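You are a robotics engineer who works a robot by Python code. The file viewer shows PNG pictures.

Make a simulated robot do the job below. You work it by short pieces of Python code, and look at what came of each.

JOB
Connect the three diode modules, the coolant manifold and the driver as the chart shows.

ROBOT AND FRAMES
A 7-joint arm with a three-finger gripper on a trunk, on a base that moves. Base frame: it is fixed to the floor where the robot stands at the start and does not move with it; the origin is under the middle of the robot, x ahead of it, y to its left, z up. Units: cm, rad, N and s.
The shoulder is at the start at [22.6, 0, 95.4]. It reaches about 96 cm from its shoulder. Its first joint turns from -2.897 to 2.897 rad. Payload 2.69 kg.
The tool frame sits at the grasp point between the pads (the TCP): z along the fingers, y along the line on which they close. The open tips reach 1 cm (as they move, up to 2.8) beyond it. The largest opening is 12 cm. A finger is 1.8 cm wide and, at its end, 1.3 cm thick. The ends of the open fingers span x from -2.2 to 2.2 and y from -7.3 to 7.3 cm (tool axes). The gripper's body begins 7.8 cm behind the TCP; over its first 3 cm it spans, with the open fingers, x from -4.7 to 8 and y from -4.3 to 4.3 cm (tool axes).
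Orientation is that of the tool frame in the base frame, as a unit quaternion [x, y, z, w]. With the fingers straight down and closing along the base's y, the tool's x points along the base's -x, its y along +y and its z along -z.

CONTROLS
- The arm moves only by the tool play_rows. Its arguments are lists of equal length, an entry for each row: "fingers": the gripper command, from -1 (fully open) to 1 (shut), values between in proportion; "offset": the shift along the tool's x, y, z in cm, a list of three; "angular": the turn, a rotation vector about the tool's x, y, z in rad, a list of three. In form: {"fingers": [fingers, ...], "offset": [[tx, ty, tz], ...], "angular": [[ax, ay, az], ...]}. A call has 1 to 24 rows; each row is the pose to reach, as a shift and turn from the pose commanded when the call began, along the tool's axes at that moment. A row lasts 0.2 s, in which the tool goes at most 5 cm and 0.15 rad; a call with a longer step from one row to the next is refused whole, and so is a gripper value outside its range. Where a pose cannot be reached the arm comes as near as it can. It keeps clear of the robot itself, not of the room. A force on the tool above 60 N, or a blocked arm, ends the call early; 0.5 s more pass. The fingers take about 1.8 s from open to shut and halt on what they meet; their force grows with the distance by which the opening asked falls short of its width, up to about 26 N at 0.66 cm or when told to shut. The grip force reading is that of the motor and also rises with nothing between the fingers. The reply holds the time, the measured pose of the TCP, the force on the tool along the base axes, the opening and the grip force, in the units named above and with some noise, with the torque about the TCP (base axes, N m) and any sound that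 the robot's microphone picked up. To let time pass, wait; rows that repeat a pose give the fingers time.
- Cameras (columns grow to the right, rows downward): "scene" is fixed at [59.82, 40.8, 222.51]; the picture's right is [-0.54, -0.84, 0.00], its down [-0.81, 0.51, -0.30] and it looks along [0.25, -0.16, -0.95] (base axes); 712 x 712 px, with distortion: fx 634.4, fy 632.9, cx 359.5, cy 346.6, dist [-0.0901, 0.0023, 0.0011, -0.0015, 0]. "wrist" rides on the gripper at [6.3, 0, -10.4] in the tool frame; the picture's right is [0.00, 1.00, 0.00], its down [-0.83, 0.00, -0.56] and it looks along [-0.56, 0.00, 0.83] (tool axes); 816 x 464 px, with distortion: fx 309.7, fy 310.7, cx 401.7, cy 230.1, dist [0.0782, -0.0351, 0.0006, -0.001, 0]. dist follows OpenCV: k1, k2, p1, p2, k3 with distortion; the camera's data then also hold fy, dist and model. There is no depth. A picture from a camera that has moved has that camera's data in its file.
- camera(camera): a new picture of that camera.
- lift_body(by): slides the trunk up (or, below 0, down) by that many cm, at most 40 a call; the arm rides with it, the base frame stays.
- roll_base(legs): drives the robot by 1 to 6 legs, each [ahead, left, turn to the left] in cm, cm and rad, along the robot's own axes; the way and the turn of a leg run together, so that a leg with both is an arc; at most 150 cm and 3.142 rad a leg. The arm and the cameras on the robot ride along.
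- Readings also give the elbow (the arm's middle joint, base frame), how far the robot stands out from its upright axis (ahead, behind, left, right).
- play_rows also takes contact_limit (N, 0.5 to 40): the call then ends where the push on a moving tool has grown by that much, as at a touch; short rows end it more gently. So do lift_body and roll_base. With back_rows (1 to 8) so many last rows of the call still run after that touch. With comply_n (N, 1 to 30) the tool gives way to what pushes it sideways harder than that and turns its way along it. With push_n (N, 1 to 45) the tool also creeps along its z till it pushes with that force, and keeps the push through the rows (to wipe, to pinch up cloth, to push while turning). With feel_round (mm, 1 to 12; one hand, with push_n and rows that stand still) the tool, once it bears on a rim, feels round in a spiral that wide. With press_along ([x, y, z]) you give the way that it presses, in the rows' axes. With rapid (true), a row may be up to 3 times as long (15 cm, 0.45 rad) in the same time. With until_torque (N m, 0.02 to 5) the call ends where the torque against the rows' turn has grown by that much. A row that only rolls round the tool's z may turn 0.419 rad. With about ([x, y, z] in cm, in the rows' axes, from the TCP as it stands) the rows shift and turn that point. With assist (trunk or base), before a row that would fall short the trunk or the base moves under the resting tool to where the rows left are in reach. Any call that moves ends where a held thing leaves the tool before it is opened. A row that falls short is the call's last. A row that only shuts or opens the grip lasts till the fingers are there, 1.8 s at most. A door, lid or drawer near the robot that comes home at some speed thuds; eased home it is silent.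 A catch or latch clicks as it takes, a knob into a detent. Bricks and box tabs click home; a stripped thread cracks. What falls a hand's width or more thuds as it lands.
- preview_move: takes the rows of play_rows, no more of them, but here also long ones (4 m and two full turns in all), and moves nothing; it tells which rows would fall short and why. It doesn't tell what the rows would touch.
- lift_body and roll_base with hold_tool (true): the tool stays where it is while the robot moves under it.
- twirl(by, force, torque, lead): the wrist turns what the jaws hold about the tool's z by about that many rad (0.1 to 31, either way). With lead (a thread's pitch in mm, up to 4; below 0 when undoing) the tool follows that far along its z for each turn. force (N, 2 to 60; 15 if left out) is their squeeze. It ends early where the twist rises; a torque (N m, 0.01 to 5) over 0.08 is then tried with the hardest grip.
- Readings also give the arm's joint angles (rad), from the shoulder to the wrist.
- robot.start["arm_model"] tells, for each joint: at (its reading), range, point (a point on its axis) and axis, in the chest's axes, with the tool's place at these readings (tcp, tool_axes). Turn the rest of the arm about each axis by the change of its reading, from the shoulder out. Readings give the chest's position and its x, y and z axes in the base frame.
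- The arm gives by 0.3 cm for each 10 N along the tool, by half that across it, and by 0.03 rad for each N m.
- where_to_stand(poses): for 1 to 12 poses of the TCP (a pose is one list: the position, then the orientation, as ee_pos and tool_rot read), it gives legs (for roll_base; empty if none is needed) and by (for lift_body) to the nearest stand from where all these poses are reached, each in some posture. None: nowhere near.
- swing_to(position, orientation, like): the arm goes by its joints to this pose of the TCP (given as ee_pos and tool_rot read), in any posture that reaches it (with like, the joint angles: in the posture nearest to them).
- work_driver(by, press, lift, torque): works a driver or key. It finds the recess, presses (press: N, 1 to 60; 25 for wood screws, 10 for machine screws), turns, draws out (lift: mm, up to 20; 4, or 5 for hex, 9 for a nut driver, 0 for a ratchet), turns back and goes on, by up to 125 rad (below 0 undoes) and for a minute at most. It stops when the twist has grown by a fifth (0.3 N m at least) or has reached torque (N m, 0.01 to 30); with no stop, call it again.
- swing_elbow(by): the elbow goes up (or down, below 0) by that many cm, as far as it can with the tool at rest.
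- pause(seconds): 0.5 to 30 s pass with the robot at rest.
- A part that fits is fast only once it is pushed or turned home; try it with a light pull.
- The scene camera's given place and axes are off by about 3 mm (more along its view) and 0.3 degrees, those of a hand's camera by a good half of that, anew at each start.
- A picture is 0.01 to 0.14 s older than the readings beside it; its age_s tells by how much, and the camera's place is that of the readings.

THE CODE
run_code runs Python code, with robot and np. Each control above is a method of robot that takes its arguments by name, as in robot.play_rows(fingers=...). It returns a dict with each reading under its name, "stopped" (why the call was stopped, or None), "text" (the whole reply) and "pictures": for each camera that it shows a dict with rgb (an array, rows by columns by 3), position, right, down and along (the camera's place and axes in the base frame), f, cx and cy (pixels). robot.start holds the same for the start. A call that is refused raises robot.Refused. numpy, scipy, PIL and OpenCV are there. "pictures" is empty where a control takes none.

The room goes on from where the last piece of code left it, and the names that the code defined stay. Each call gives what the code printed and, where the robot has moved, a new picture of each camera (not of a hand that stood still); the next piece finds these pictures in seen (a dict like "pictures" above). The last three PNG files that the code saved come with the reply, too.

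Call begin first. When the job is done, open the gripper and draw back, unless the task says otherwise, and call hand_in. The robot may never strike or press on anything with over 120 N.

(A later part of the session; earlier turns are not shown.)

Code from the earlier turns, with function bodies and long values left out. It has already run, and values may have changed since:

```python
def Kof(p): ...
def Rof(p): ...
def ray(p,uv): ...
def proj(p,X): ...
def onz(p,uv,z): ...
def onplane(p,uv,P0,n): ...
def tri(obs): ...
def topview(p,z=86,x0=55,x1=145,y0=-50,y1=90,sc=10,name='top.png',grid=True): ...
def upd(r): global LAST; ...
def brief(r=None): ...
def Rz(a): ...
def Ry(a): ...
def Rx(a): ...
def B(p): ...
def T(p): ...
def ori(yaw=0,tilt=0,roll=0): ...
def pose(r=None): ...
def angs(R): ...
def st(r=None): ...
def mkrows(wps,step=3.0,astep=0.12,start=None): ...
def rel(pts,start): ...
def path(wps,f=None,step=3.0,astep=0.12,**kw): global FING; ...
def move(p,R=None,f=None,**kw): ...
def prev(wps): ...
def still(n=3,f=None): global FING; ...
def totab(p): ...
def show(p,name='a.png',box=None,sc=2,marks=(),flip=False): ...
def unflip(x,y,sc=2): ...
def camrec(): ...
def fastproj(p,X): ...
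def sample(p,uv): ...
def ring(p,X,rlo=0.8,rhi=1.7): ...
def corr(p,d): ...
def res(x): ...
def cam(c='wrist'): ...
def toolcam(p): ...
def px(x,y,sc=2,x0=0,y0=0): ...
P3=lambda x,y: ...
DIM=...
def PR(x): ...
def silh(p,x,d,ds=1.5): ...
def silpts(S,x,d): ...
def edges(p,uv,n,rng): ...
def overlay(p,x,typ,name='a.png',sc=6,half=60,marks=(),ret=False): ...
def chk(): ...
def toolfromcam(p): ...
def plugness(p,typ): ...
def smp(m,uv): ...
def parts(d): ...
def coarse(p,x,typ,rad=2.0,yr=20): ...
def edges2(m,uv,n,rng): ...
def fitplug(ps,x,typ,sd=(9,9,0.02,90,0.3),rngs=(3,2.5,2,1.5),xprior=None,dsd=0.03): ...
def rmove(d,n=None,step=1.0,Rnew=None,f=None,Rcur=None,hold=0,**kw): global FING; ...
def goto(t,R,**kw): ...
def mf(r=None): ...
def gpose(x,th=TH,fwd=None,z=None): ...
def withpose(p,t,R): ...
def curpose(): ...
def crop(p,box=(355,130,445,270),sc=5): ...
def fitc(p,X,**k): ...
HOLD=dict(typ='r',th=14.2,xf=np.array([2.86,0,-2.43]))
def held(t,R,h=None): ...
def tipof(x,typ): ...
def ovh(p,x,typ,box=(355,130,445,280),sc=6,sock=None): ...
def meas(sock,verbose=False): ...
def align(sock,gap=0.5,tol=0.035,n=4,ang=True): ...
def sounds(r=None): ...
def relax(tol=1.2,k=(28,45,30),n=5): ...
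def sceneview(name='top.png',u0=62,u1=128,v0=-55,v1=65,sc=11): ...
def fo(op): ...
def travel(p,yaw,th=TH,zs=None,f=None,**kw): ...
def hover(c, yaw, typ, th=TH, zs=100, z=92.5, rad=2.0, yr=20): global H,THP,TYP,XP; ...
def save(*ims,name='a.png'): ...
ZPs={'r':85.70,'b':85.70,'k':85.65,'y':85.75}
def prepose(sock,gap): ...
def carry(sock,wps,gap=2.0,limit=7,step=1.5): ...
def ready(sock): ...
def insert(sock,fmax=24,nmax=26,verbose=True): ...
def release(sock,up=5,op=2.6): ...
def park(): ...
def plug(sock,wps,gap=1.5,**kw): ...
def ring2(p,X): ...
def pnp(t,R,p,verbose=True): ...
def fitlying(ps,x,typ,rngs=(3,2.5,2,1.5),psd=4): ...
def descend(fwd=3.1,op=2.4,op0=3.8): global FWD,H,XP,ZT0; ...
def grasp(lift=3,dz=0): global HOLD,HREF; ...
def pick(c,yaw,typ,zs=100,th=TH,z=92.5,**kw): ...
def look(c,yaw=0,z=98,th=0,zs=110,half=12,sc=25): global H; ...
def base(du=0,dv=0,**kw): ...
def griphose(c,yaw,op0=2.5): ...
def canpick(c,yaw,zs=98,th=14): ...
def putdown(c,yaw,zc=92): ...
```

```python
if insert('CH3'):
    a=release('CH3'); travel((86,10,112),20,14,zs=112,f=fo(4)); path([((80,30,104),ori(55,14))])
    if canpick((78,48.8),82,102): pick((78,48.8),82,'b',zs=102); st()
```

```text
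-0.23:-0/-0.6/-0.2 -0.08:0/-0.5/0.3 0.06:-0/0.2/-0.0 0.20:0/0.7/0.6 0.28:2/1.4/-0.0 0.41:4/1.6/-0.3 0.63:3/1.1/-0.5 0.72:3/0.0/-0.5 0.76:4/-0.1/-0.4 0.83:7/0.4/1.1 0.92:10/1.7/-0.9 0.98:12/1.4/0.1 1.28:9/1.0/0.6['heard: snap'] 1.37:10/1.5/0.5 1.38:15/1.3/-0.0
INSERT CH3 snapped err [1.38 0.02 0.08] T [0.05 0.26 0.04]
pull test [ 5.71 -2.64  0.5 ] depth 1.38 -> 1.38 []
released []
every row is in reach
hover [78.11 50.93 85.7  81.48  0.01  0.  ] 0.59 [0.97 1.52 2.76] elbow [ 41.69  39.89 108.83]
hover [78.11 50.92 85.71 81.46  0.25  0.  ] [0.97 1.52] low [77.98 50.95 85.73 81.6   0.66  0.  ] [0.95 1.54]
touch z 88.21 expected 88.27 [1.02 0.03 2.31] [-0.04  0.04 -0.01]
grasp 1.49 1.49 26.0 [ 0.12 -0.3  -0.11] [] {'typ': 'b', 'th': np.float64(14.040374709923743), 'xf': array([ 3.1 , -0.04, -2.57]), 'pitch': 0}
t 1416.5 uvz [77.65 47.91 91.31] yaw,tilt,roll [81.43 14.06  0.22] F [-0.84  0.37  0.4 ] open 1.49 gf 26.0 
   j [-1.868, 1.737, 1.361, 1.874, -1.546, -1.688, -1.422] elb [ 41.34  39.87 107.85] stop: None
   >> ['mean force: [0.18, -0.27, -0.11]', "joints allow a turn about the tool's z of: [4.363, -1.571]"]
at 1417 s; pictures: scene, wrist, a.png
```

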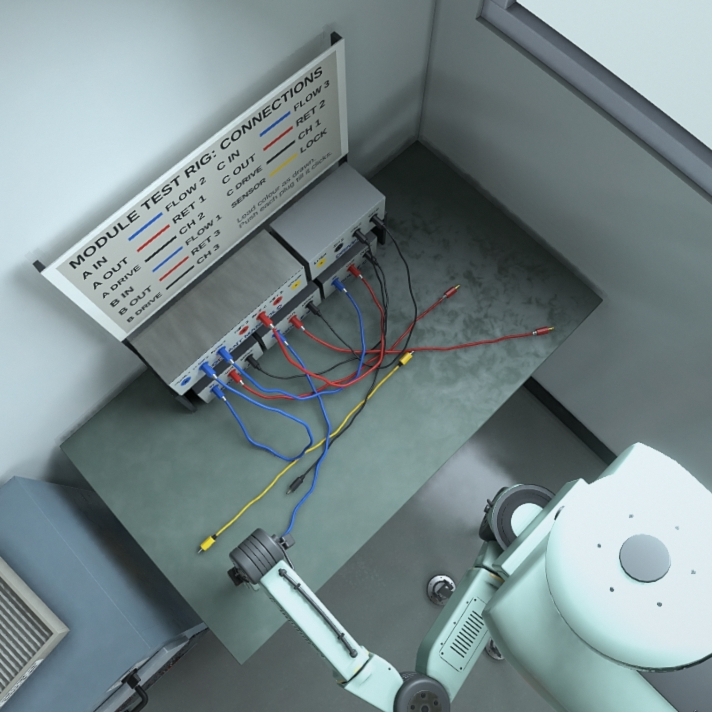

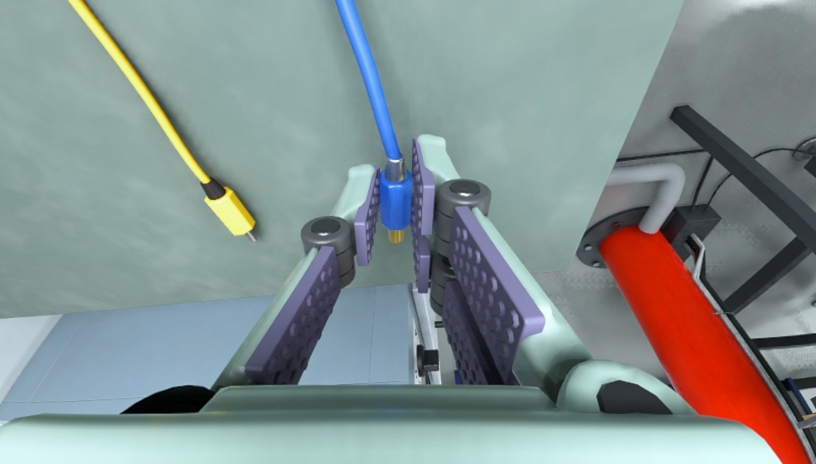

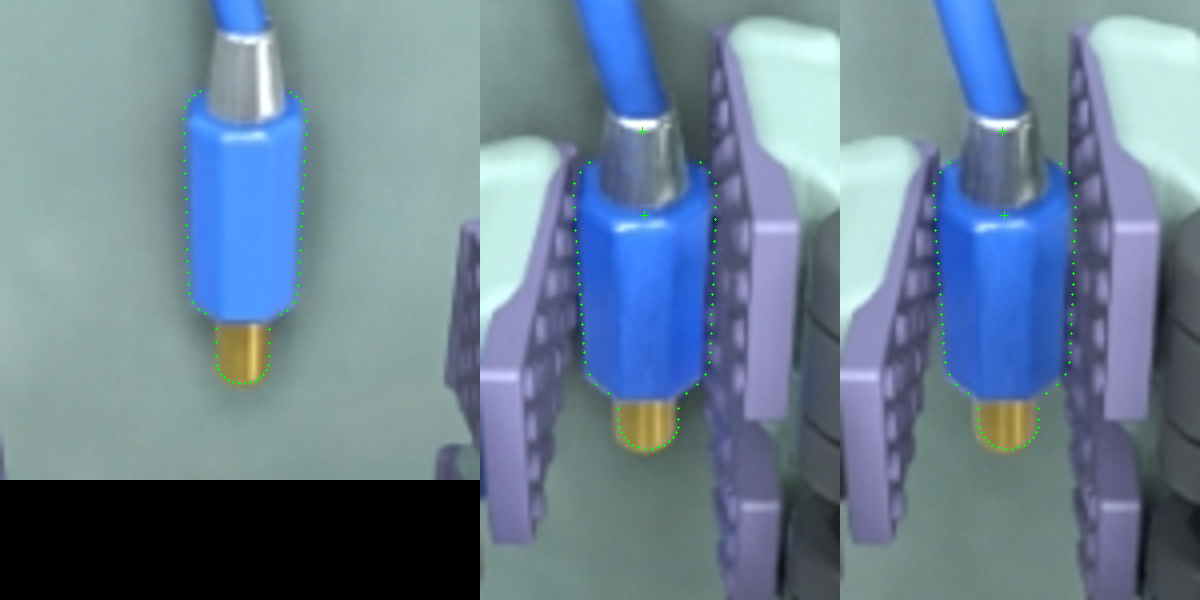

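```python
HOLD['xf'][:2]=[3.15,-0.08]
if carry('F1',[(79,44,100,75),(86,38,108,50),(96,34,111,20),(103,32.2,110,2)],limit=4,gap=1.5): save(ready('F1'))
```

```text
carried [105.61  32.02 107.08] [ 0.57 14.09  0.02] [-0.03 -0.17 -0.42] 1.49 elbow [ 67.56  33.13 113.95]
  err [-1.69  0.17  0.11] yaw,pitch [ 0.73 -0.11]
  err [-0.46 -0.04 -0.  ] yaw,pitch [-0.15  0.39]
  err [-0.52  0.   -0.03] yaw,pitch [-0.09  0.26]
at 1438 s; pictures: scene, wrist, a.png
```

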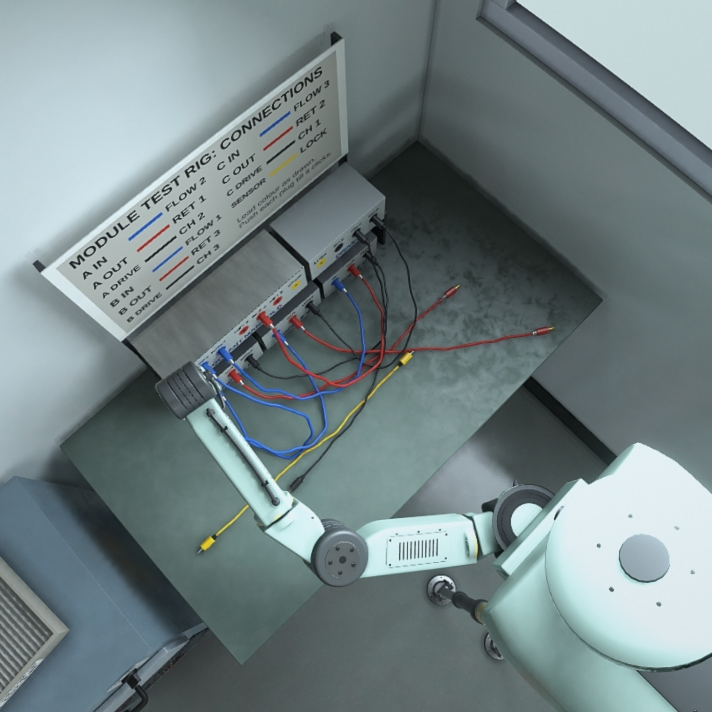

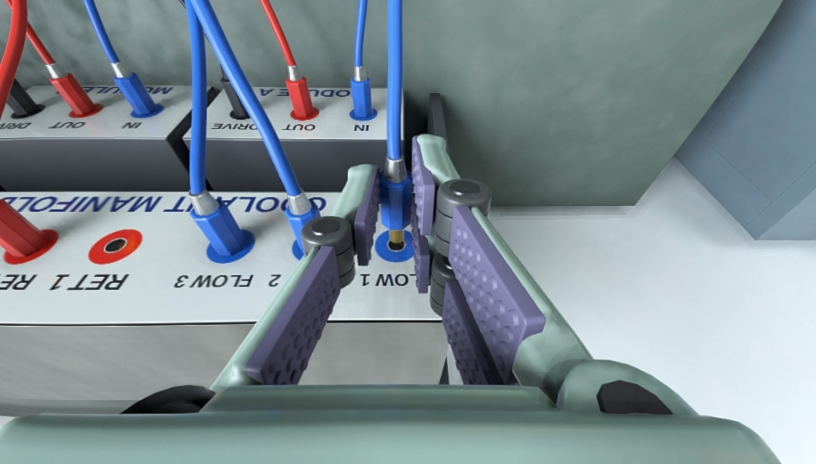

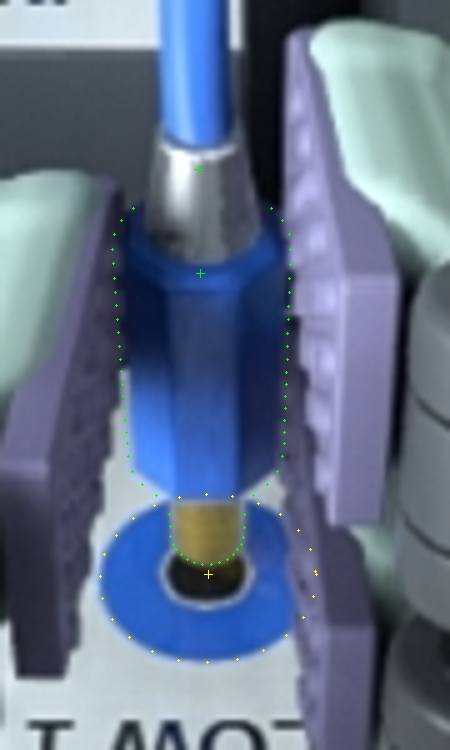

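```python
if insert('F1'):
    a=release('F1'); travel((84,20,112),0,10,zs=112,f=-1); travel((80,4,106),0,0,zs=106); still(2); t,R,H=curpose(); show(H,'a.png',box=(130,60,690,390),sc=2.5,flip=True)
```

```text
-0.24:0/0.4/0.1 -0.10:-0/0.1/-0.0 0.08:0/0.1/-0.1 0.20:1/0.2/1.1 0.30:3/-0.0/0.4 0.43:5/-0.8/-0.3 0.58:4/-0.7/-0.3 0.74:4/-0.4/0.2 0.83:6/-0.7/0.0 0.85:8/-0.8/1.4 0.94:11/-0.6/-0.7 0.99:13/-1.0/-1.0 1.06:15/-1.4/-0.4 1.32:12/-0.2/0.1['heard: snap'] 1.43:12/0.3/0.7 1.44:18/-1.4/-0.4
INSERT F1 snapped err [ 1.44 -0.02  0.01] T [-0.03  0.36  0.  ]
pull test [4.74 0.18 0.39] depth 1.44 -> 1.45 []
released []
at 1473 s; pictures: scene, wrist, a.png
```

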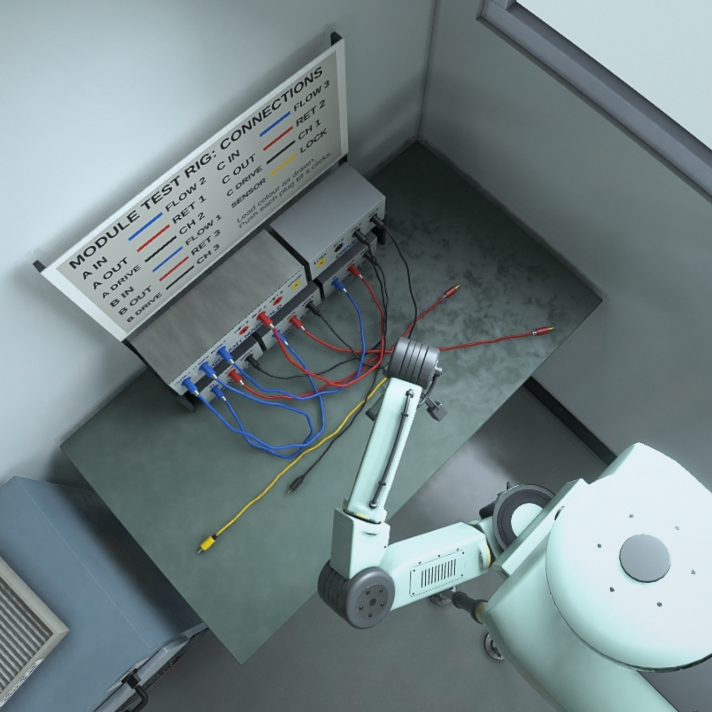

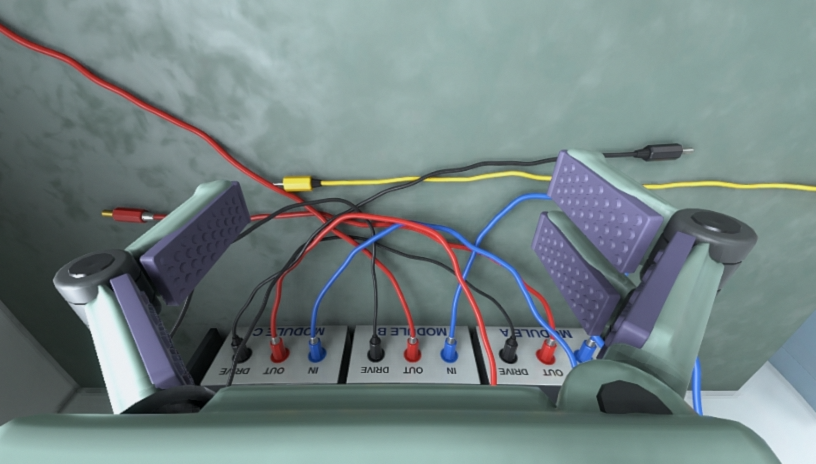

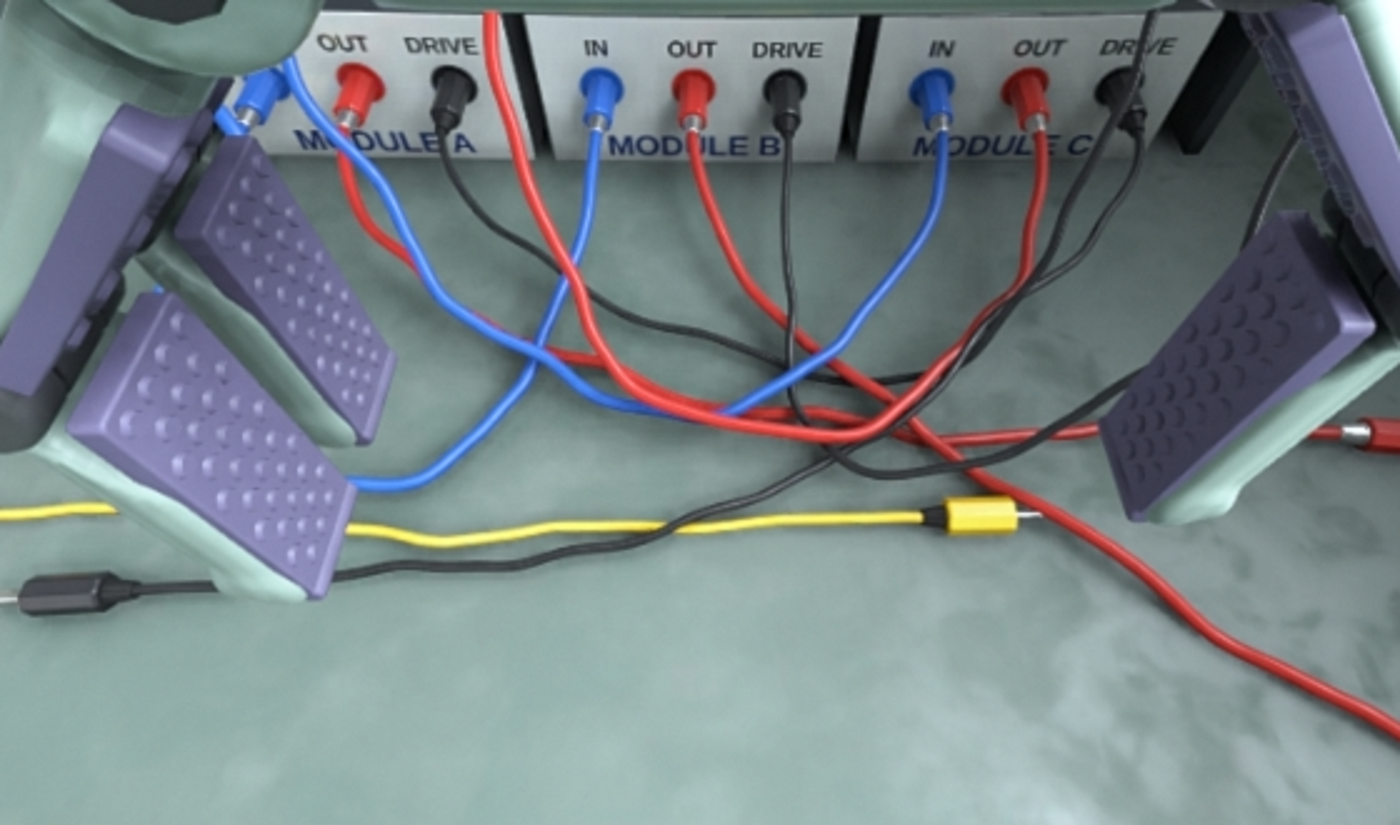

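```python
c=onz(H,(662,152),85.7); c2=onz(H,(690,150),85.7); yaw=np.degrees(np.arctan2(*(c2-c)[1::-1])); print(c,yaw)
if canpick(c[:2],yaw,103) and pick(c[:2],yaw,'k',zs=103): st()
```

```text
[85.15 29.86 85.7 ] 94.30888308367638
every row is in reach
hover [84.72 31.41 85.7  93.6   0.02  0.  ] 0.54 [0.95 1.46 2.75] elbow [ 53.19  39.28 112.18]
hover [84.72 31.4  85.7  93.6   0.    0.  ] [0.95 1.46] low [84.72 31.38 85.7  93.63 -0.    0.  ] [0.86 1.45]
touch z 88.3 expected 88.27 [-0.04  0.7   1.32] [ 0.02  0.01 -0.02]
grasp 1.47 1.47 26.3 [ 0.14 -0.72 -0.14] [] {'typ': 'k', 'th': np.float64(13.973842191274322), 'xf': array([ 3.1 , -0.04, -2.58]), 'pitch': 0}
t 1490.7 uvz [84.81 28.33 91.32] yaw,tilt,roll [93.85 14.02  0.  ] F [-0.19  1.06  0.7 ] open 1.47 gf 26.3 
   j [-1.52, 1.843, 1.372, 2.073, -1.705, -1.754, -2.196] elb [ 53.38  39.66 111.79] stop: None
   >> ['mean force: [0.28, -0.68, -0.14]', "joints allow a turn about the tool's z of: [5.061, -0.698]"]
at 1491 s; pictures: scene, wrist, a.png
```

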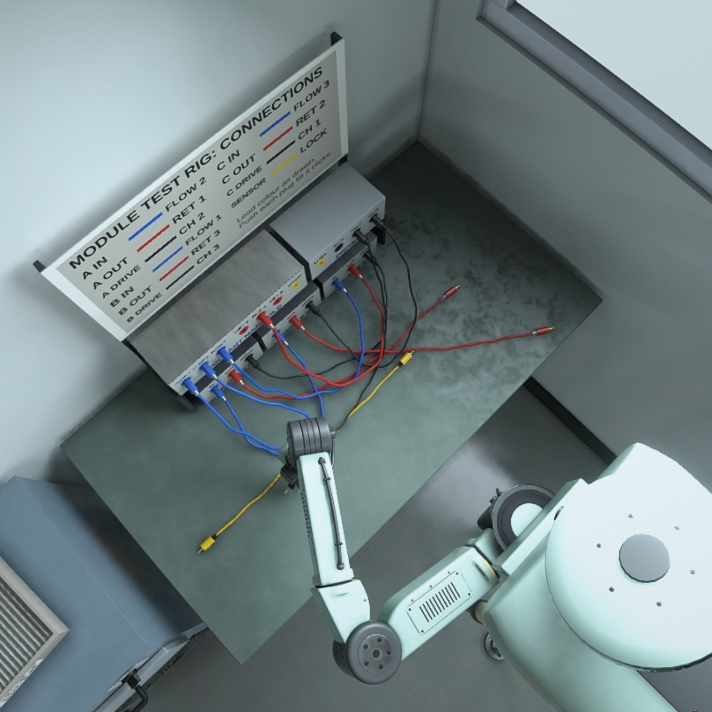

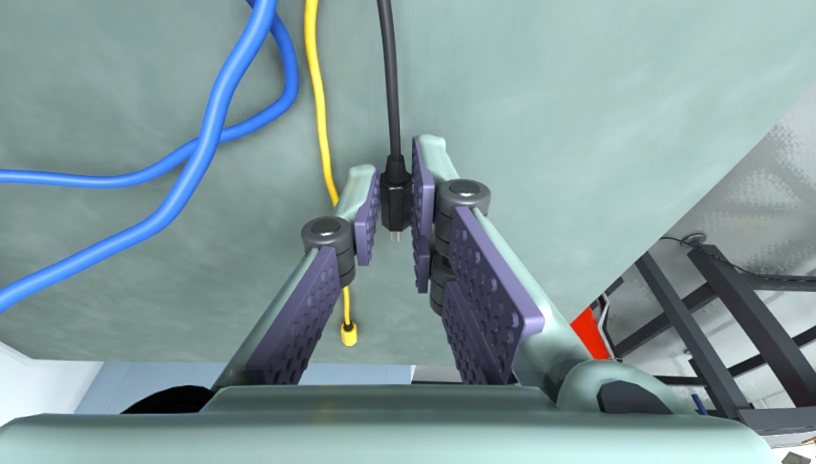

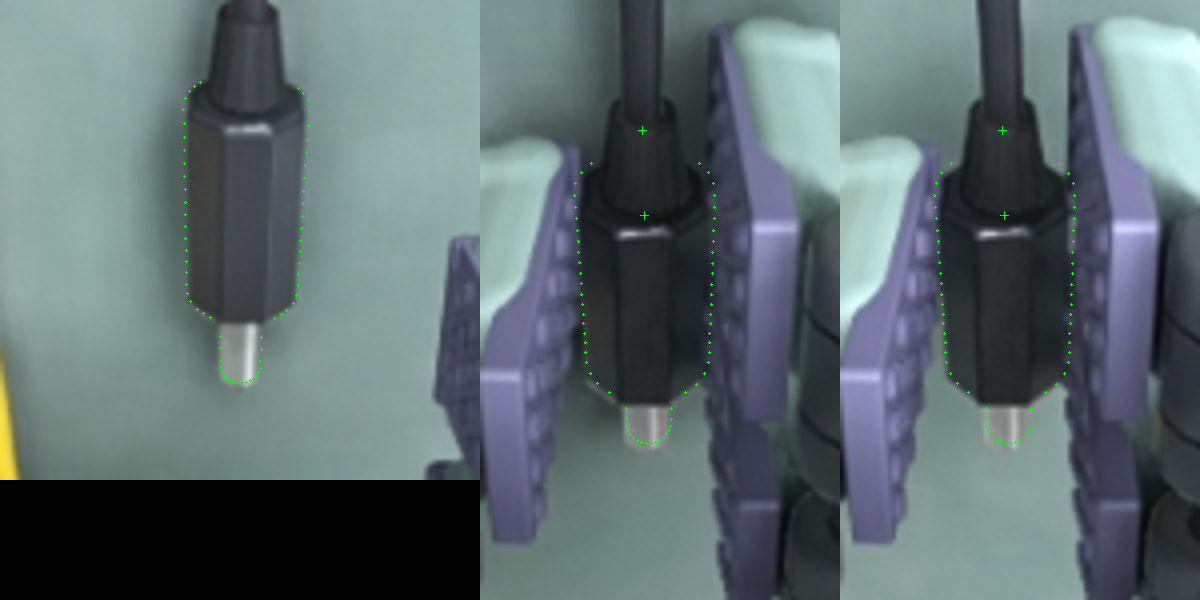

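```python
HOLD['xf'][:2]=[3.22,-0.06]
wp=[(81,22,97,95),(77,8,101,90),(78,-5,106,70),(88,-9,110,35),(100,-9,111,5),(104,-9.1,110,0)]
prev([((a,b,c),ori(y,14)) for a,b,c,y in wp])
if carry('CH1',wp,limit=4,gap=1.5): save(ready('CH1'))
```

```text
every row is in reach
carried [105.93  -9.34 106.98] [-0.16 14.06 -0.24] [ 0.    0.62 -0.47] 1.47 elbow [ 80.37  16.65 114.23]
  err [-1.44 -0.14 -0.13] yaw,pitch [ 0.12 -0.23]
  err [-0.51  0.04 -0.01] yaw,pitch [ 0.16 -0.25]
  err [-0.53  0.02 -0.01] yaw,pitch [ 0.14 -0.23]
at 1522 s; pictures: scene, wrist, a.png
```

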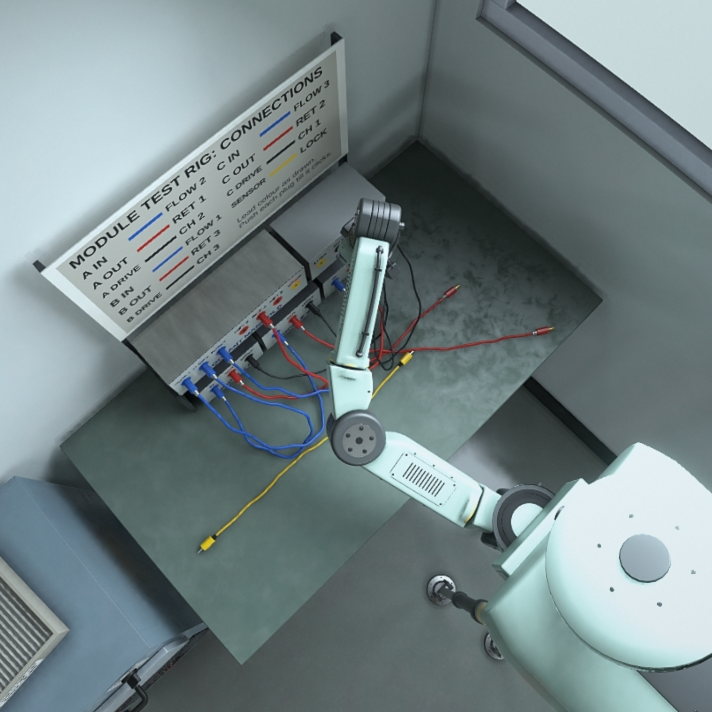

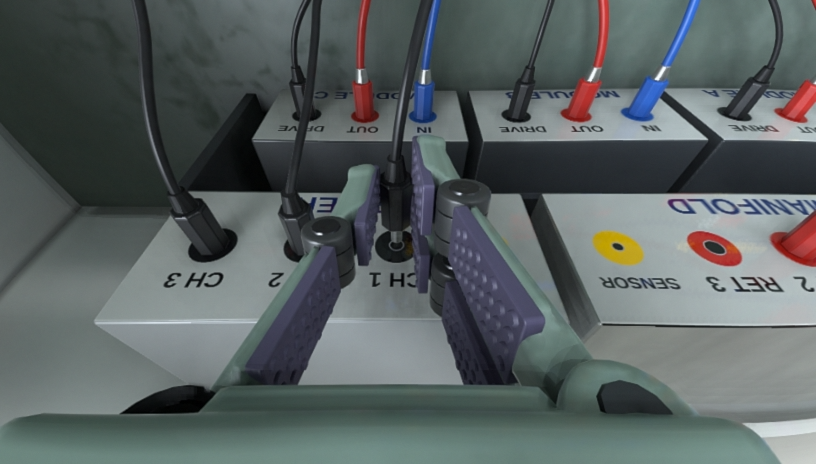

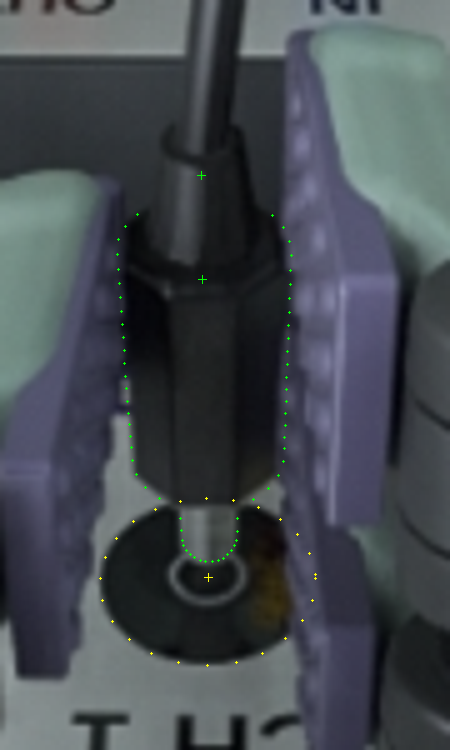

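```python
if insert('CH1'):
    a=release('CH1'); travel((84,20,112),30,14,zs=112,f=fo(4)); path([((82,40,104),ori(70,14))])
    DIM['y'].update(w=1.65,L=2.8,r=0.2); ZPs['y']=85.75
    if canpick((88.5,50.6),90,102) and pick((88.5,50.6),90,'y',zs=102,op=2.6): st()
```

```text
-0.23:0/0.2/0.2 -0.05:0/0.4/-0.1 0.09:0/0.5/0.0 0.22:1/0.8/-0.8 0.34:3/1.0/-0.4 0.53:3/1.1/-0.5 0.63:3/0.6/-0.1 0.79:4/0.5/-0.7 0.83:6/1.5/-0.8 0.91:8/0.8/-1.6 1.00:11/1.6/-2.1 1.21:9/-0.6/-0.6 1.33:9/0.5/-0.0['heard: snap'] 1.42:10/1.2/-0.1 1.42:14/0.4/-1.0 1.42:19/0.8/-1.3
INSERT CH1 snapped err [ 1.42  0.02 -0.02] T [0.05 0.44 0.1 ]
pull test [ 6.25 -1.74  0.51] depth 1.43 -> 1.42 []
released []
every row is in reach
hover [88.48 53.16 85.75 90.32  0.02  0.  ] 0.54 [0.93 1.57 2.8 ] elbow [ 52.87  40.12 109.33]
hover [88.48 53.16 85.75 90.3  -0.    0.  ] [0.93 1.57] low [88.57 53.31 85.75 90.13 -0.    0.  ] [0.9  1.58]
touch z 88.27 expected 88.27 [0.37 0.55 2.11] [-0.03  0.06  0.  ]
grasp 1.49 1.49 26.3 [-0.06 -0.48 -0.27] [] {'typ': 'y', 'th': np.float64(13.97994593414904), 'xf': array([ 3.1 , -0.04, -2.57]), 'pitch': 0}
t 1575.0 uvz [88.52 50.01 91.3 ] yaw,tilt,roll [90.18 14.07  0.2 ] F [ 0.21 -0.45  0.5 ] open 1.49 gf 26.3 
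   j [-1.534, 1.752, 1.456, 1.504, -1.499, -1.693, -1.529] elb [ 53.06  40.64 108.97] stop: None
   >> ['mean force: [0.04, -0.48, -0.27]', "joints allow a turn about the tool's z of: [4.538, -1.571]"]
at 1575 s; pictures: scene, wrist, a.png
```

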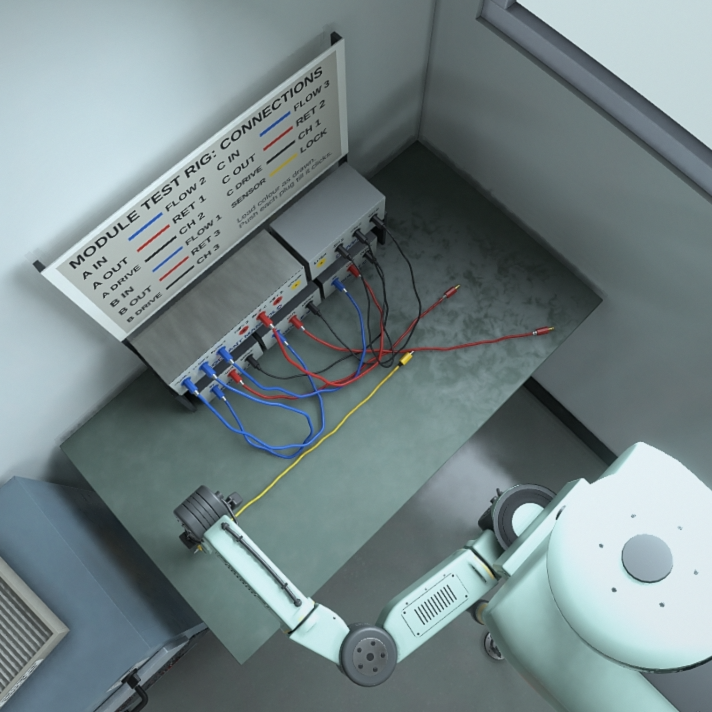

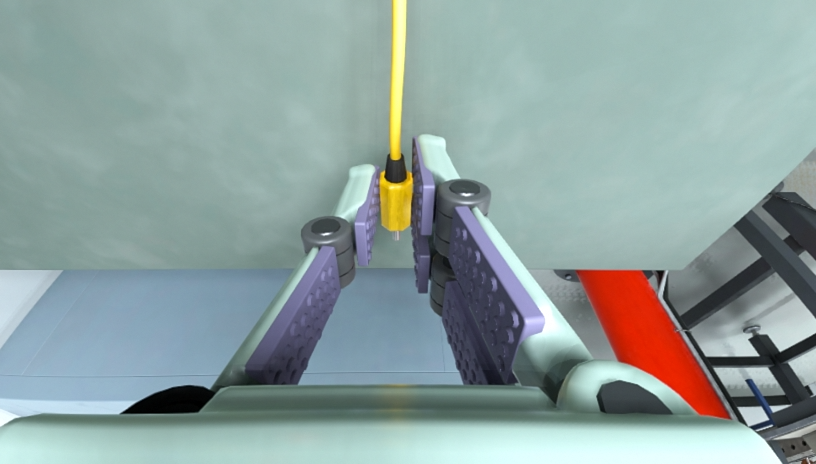

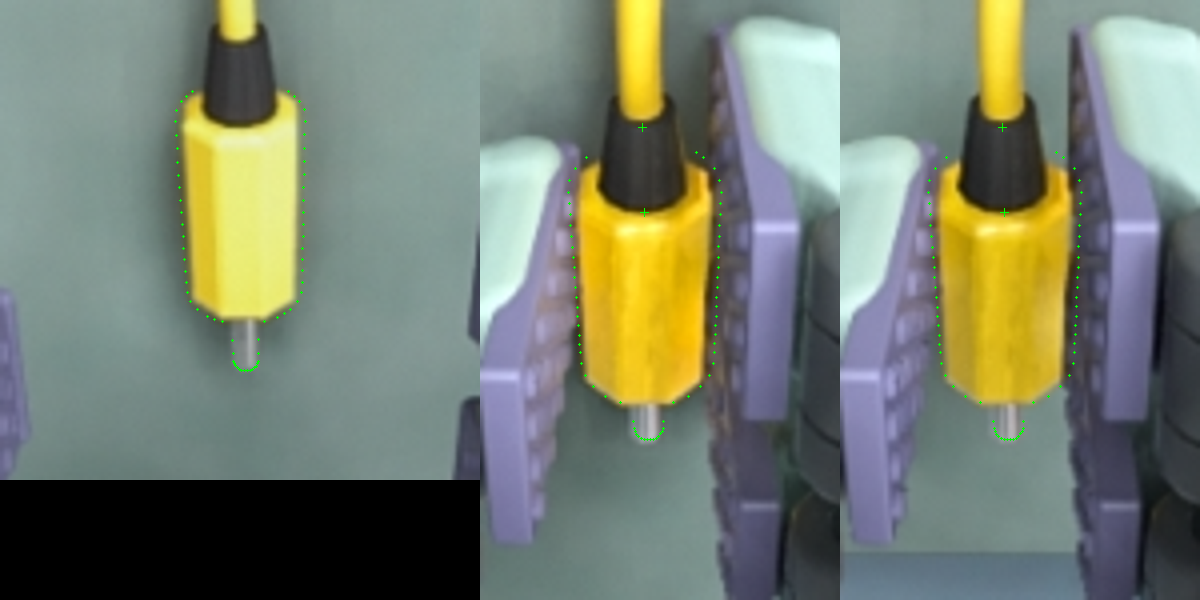

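```python
DIM['y'].update(w=1.55,L=2.75); ZPs['y']=85.70
wps=[((80,55,98),ori(100,14)),((72,58,112),ori(105,30)),((72,56,100),ori(105,14))]; prev(wps+[((73,54,88.4),ori(105,14))])
path(wps,step=1.2,astep=0.08,contact_limit=4); putdown((73,55),105)
travel((78,30,102),40,5,zs=102); travel((80,10,101),0,0,zs=101,f=-1); still(2); t,R,H=curpose(); topview(H,85.7,70,100,-15,35,20,'top.png')
```

```text
every row is in reach
put down [73.5  53.46 92.4 ] []
at 1607 s; pictures: scene, wrist, top.png
```

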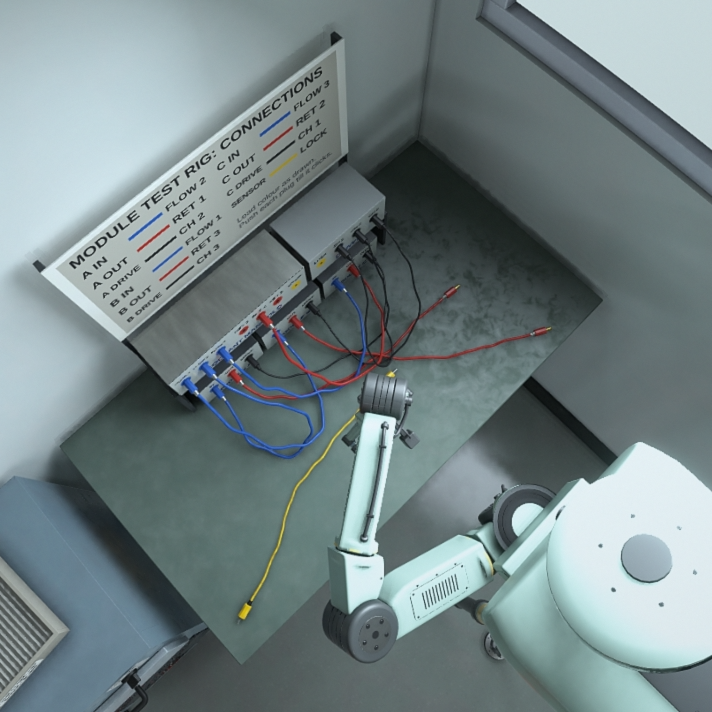

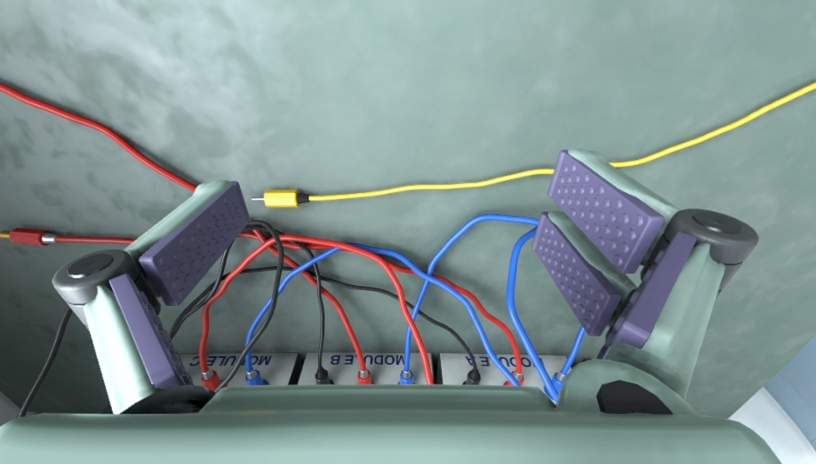

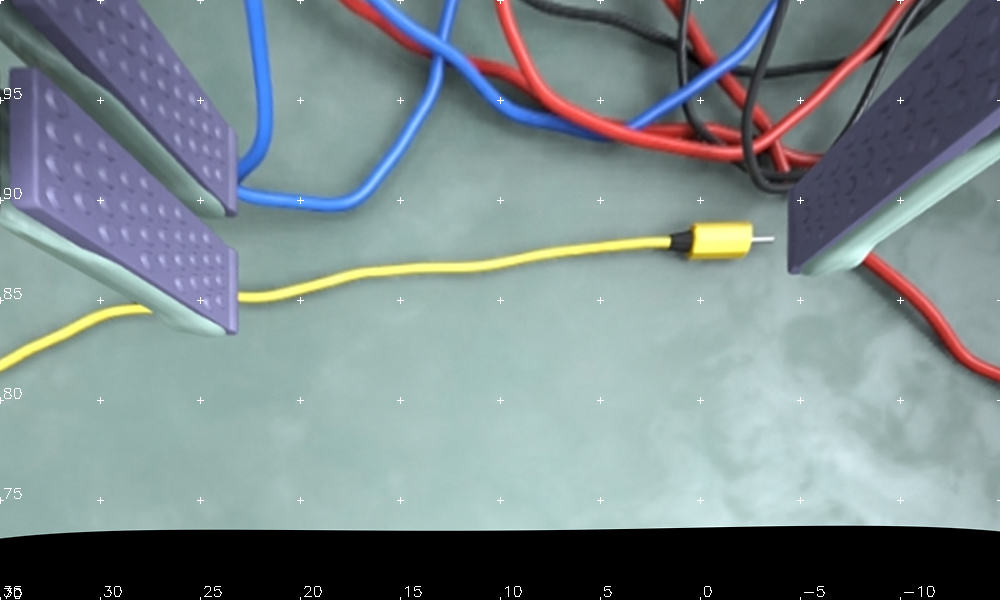

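```python
travel((85,11,97),-85,0,zs=99,f=fo(2.5))
griphose((86.8,11.5),-85)
wps=[((86,12,88.6),ori(-85,0)),((76,14,88.6),ori(-90,0)),((75,12,88.3),ori(-95,0))]; prev(wps); path(wps,step=0.8,contact_limit=4)
still(4,f=fo(3)); rmove([0,0,6],step=1); travel((76,4,97),-85,5,zs=97,f=fo(7)); still(2); t,R,H=curpose(); topview(H,85.7,66,94,-15,15,22,'top.png')
```

```text
touch [86.83 11.4  87.86] [0.28 0.06 2.29]
open 0.39 4.6
every row is in reach
at 1633 s; pictures: scene, wrist, top.png
```

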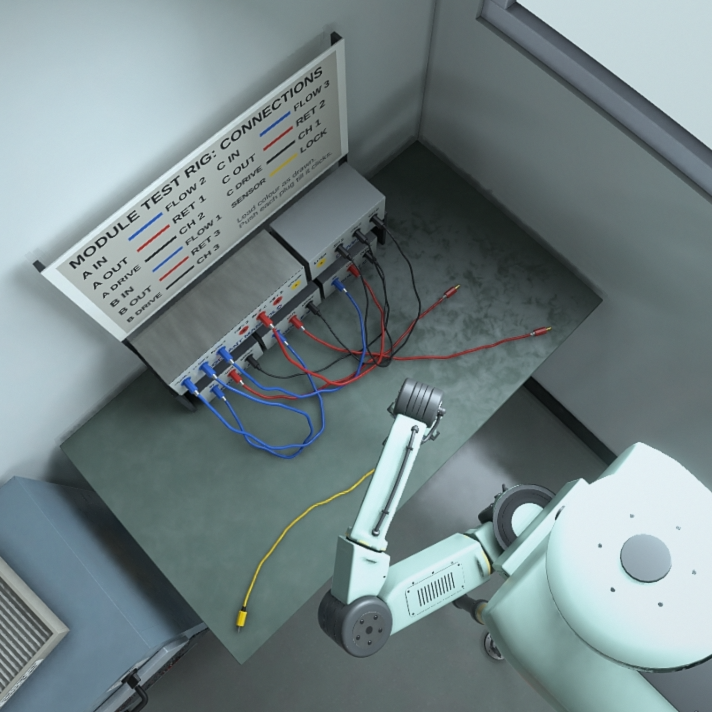

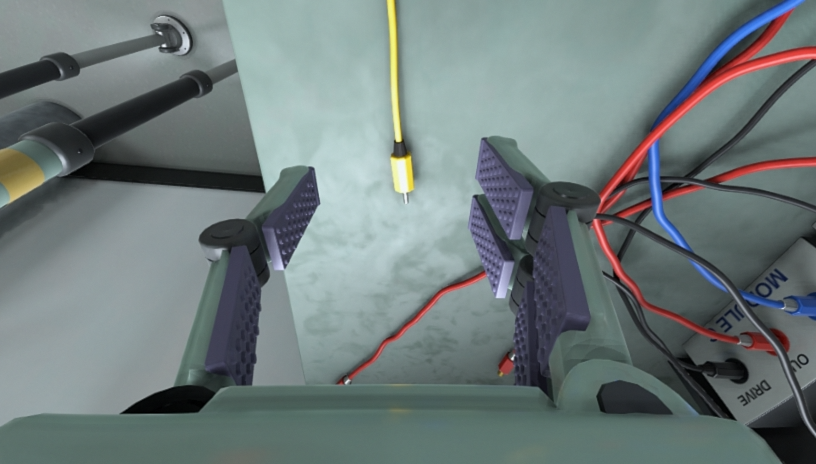

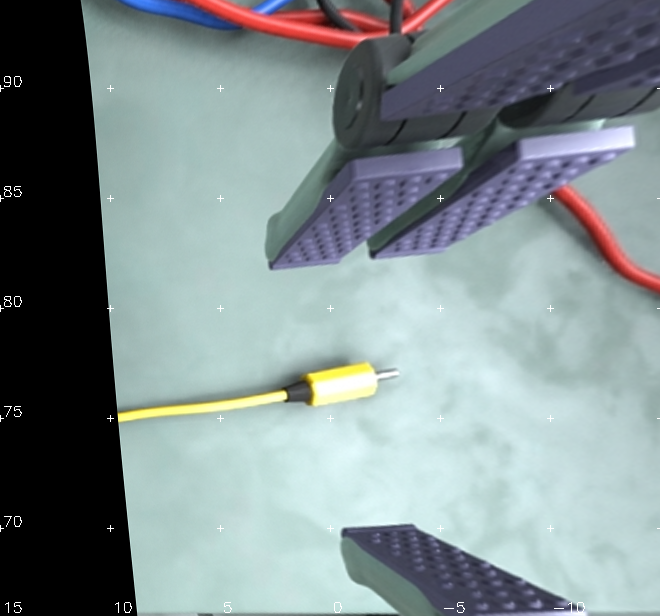

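```python
if canpick((76.5,-0.5),-80,96) and pick((76.5,-0.5),-80,'y',zs=96): st()
```

```text
every row is in reach
hover [ 76.8   -1.65  85.7  -79.34   0.01   0.  ] 0.54 [0.88 1.5  2.74] elbow [ 59.8   37.91 112.36]
hover [ 76.8   -1.65  85.7  -79.32  -0.     0.  ] [0.89 1.5 ] low [ 76.9   -1.59  85.7  -79.61  -1.65   0.  ] [0.85 1.52]
touch z 88.21 expected 88.27 [0.29 0.01 2.13] [ 0.05 -0.03 -0.02]
grasp 1.48 1.48 26.1 [ 0.14 -0.23 -0.01] [] {'typ': 'y', 'th': np.float64(14.137032356992599), 'xf': array([ 3.1 , -0.04, -2.58]), 'pitch': 0}
t 1648.7 uvz [76.26  1.31 91.32] yaw,tilt,roll [-79.33  14.28   0.19] F [-0.69  0.14 -0.5 ] open 1.48 gf 26.1 
   j [-1.379, 1.796, 1.196, 2.499, -2.058, -1.363, 0.225] elb [ 58.16  38.69 111.1 ] stop: None
   >> ['mean force: [0.18, -0.2, -0.01]', "joints allow a turn about the tool's z of: [2.967, -0.873]"]
at 1649 s; pictures: scene, wrist, a.png
```

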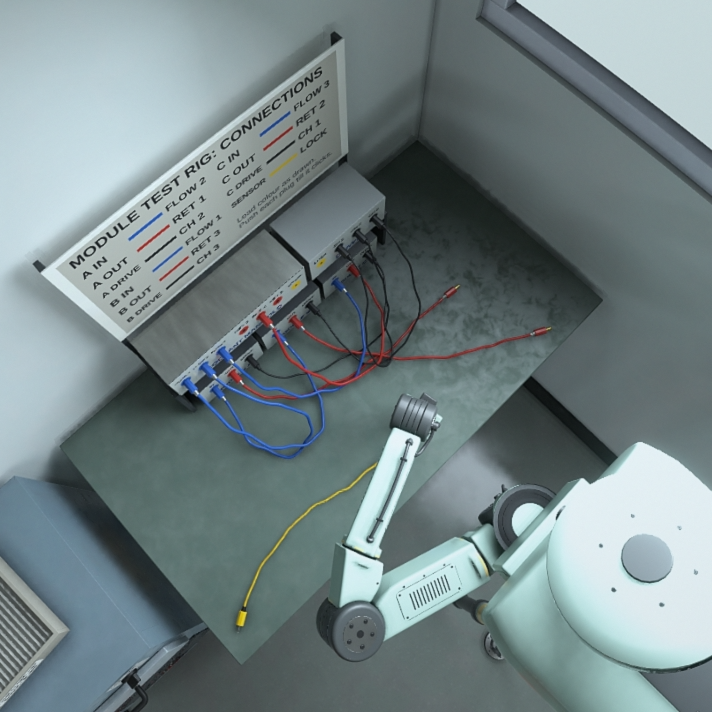

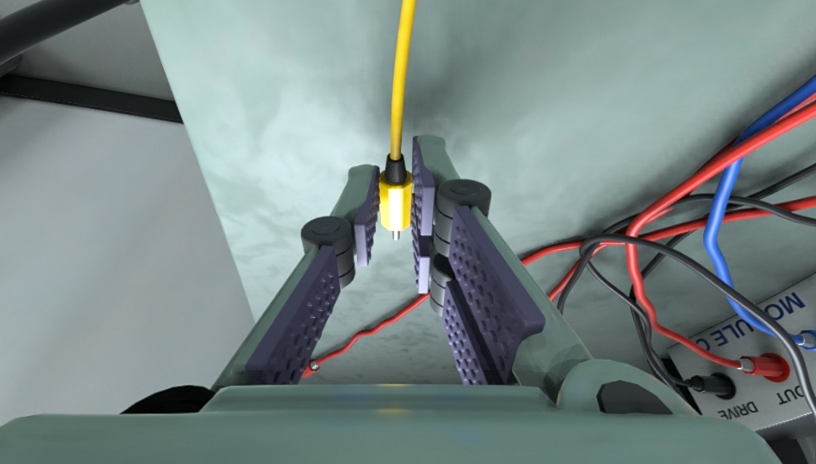

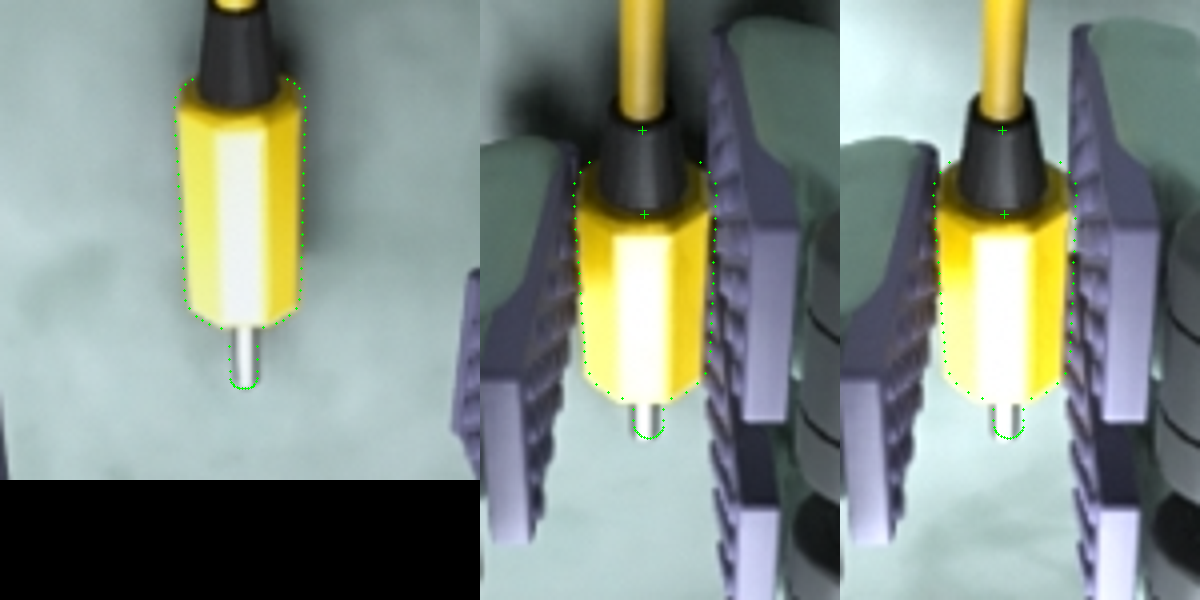

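```python
HOLD['xf'][:2]=[3.16,-0.08]
wp=[(77,-16,97,-85),(84,-16,106,-65),(95,-8,111,-30),(103,-4.3,110.5,-3)]
if carry('LOCK',wp,limit=4,gap=1.5):
    t,R,p,x,e=align('LOCK',tol=0.03,n=6); save(ovh(p,x,'y',box=(370,190,425,270),sc=10,sock='LOCK'))
```

```text
carried [105.84  -4.09 106.92] [-0.22 13.99  0.24] [-0.45  0.01 -0.54] 1.48 elbow [ 77.49  20.86 116.95]
  err [-1.5   0.   -0.14] yaw,pitch [-0.05 -0.27]
  err [-0.43 -0.03  0.09] yaw,pitch [-0.03 -0.27]
  err [-0.49  0.06 -0.03] yaw,pitch [-0.02 -0.26]
  err [-0.49 -0.09 -0.04] yaw,pitch [-0.03 -0.27]
  err [-0.57 -0.02  0.05] yaw,pitch [-0.03 -0.27]
  err [-0.48  0.06 -0.06] yaw,pitch [-0.03 -0.27]
at 1678 s; pictures: scene, wrist, a.png
```

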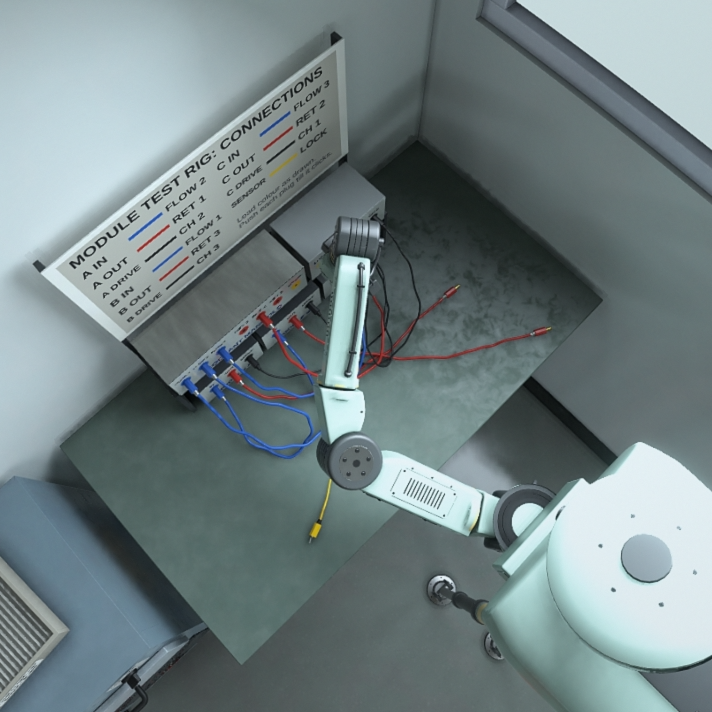

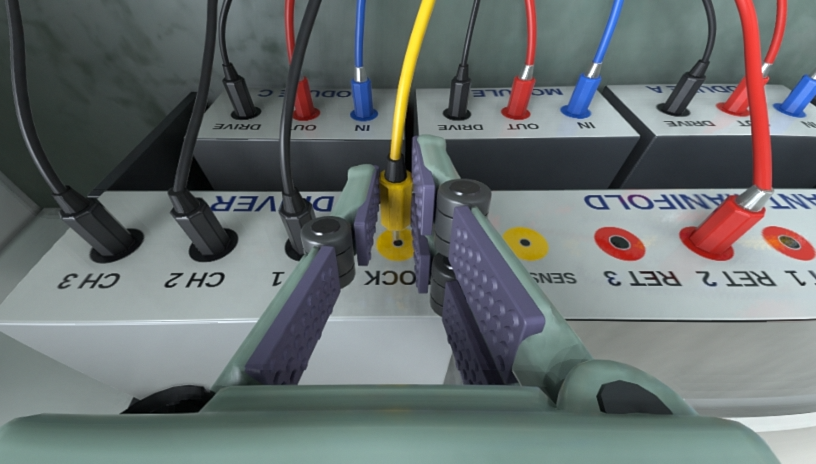

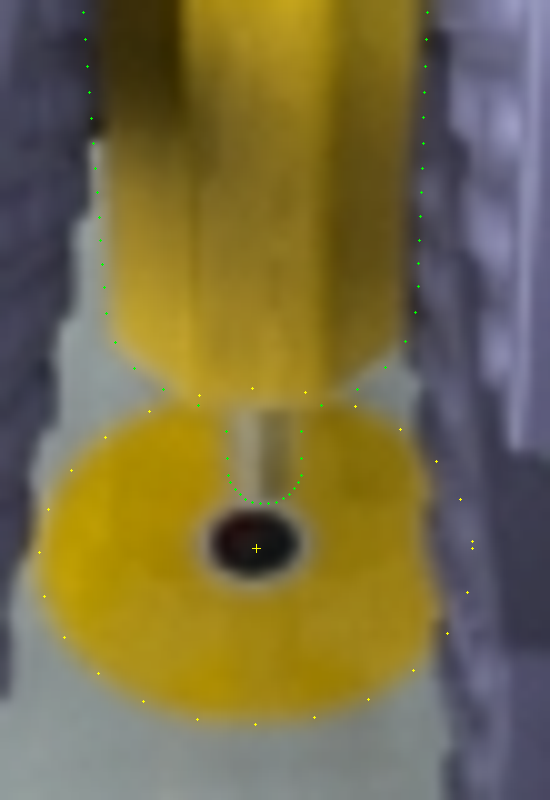

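```python
print(meas('LOCK')[4])
if insert('LOCK'):
    a=release('LOCK'); travel((84,15,111),30,14,zs=111,f=fo(6)); travel((76,30,99),70,5,zs=102); still(2); t,R,H=curpose(); topview(H,85.7,64,90,18,46,22,'top.png')
```

```text
[-0.48 -0.09  0.04]
-0.20:-0/0.4/0.2 -0.01:0/0.0/-0.1 0.14:0/0.3/-0.2 0.26:1/1.2/-0.5 0.37:3/1.1/-1.0 0.44:4/1.0/-0.5 0.65:3/1.1/-0.4 0.77:4/1.0/-0.5 0.85:6/0.1/-1.1 0.92:8/0.6/-0.9 1.00:10/0.4/-1.4 1.18:9/0.6/0.5 1.36:9/0.3/0.6['heard: snap'] 1.43:10/0.1/0.5 1.44:14/0.4/0.2 1.44:18/1.0/-0.4
INSERT LOCK snapped err [ 1.44 -0.01 -0.03] T [-0.03  0.37  0.03]
pull test [ 4.13 -0.4   0.47] depth 1.44 -> 1.44 []
released []
at 1714 s; pictures: scene, wrist, top.png
```

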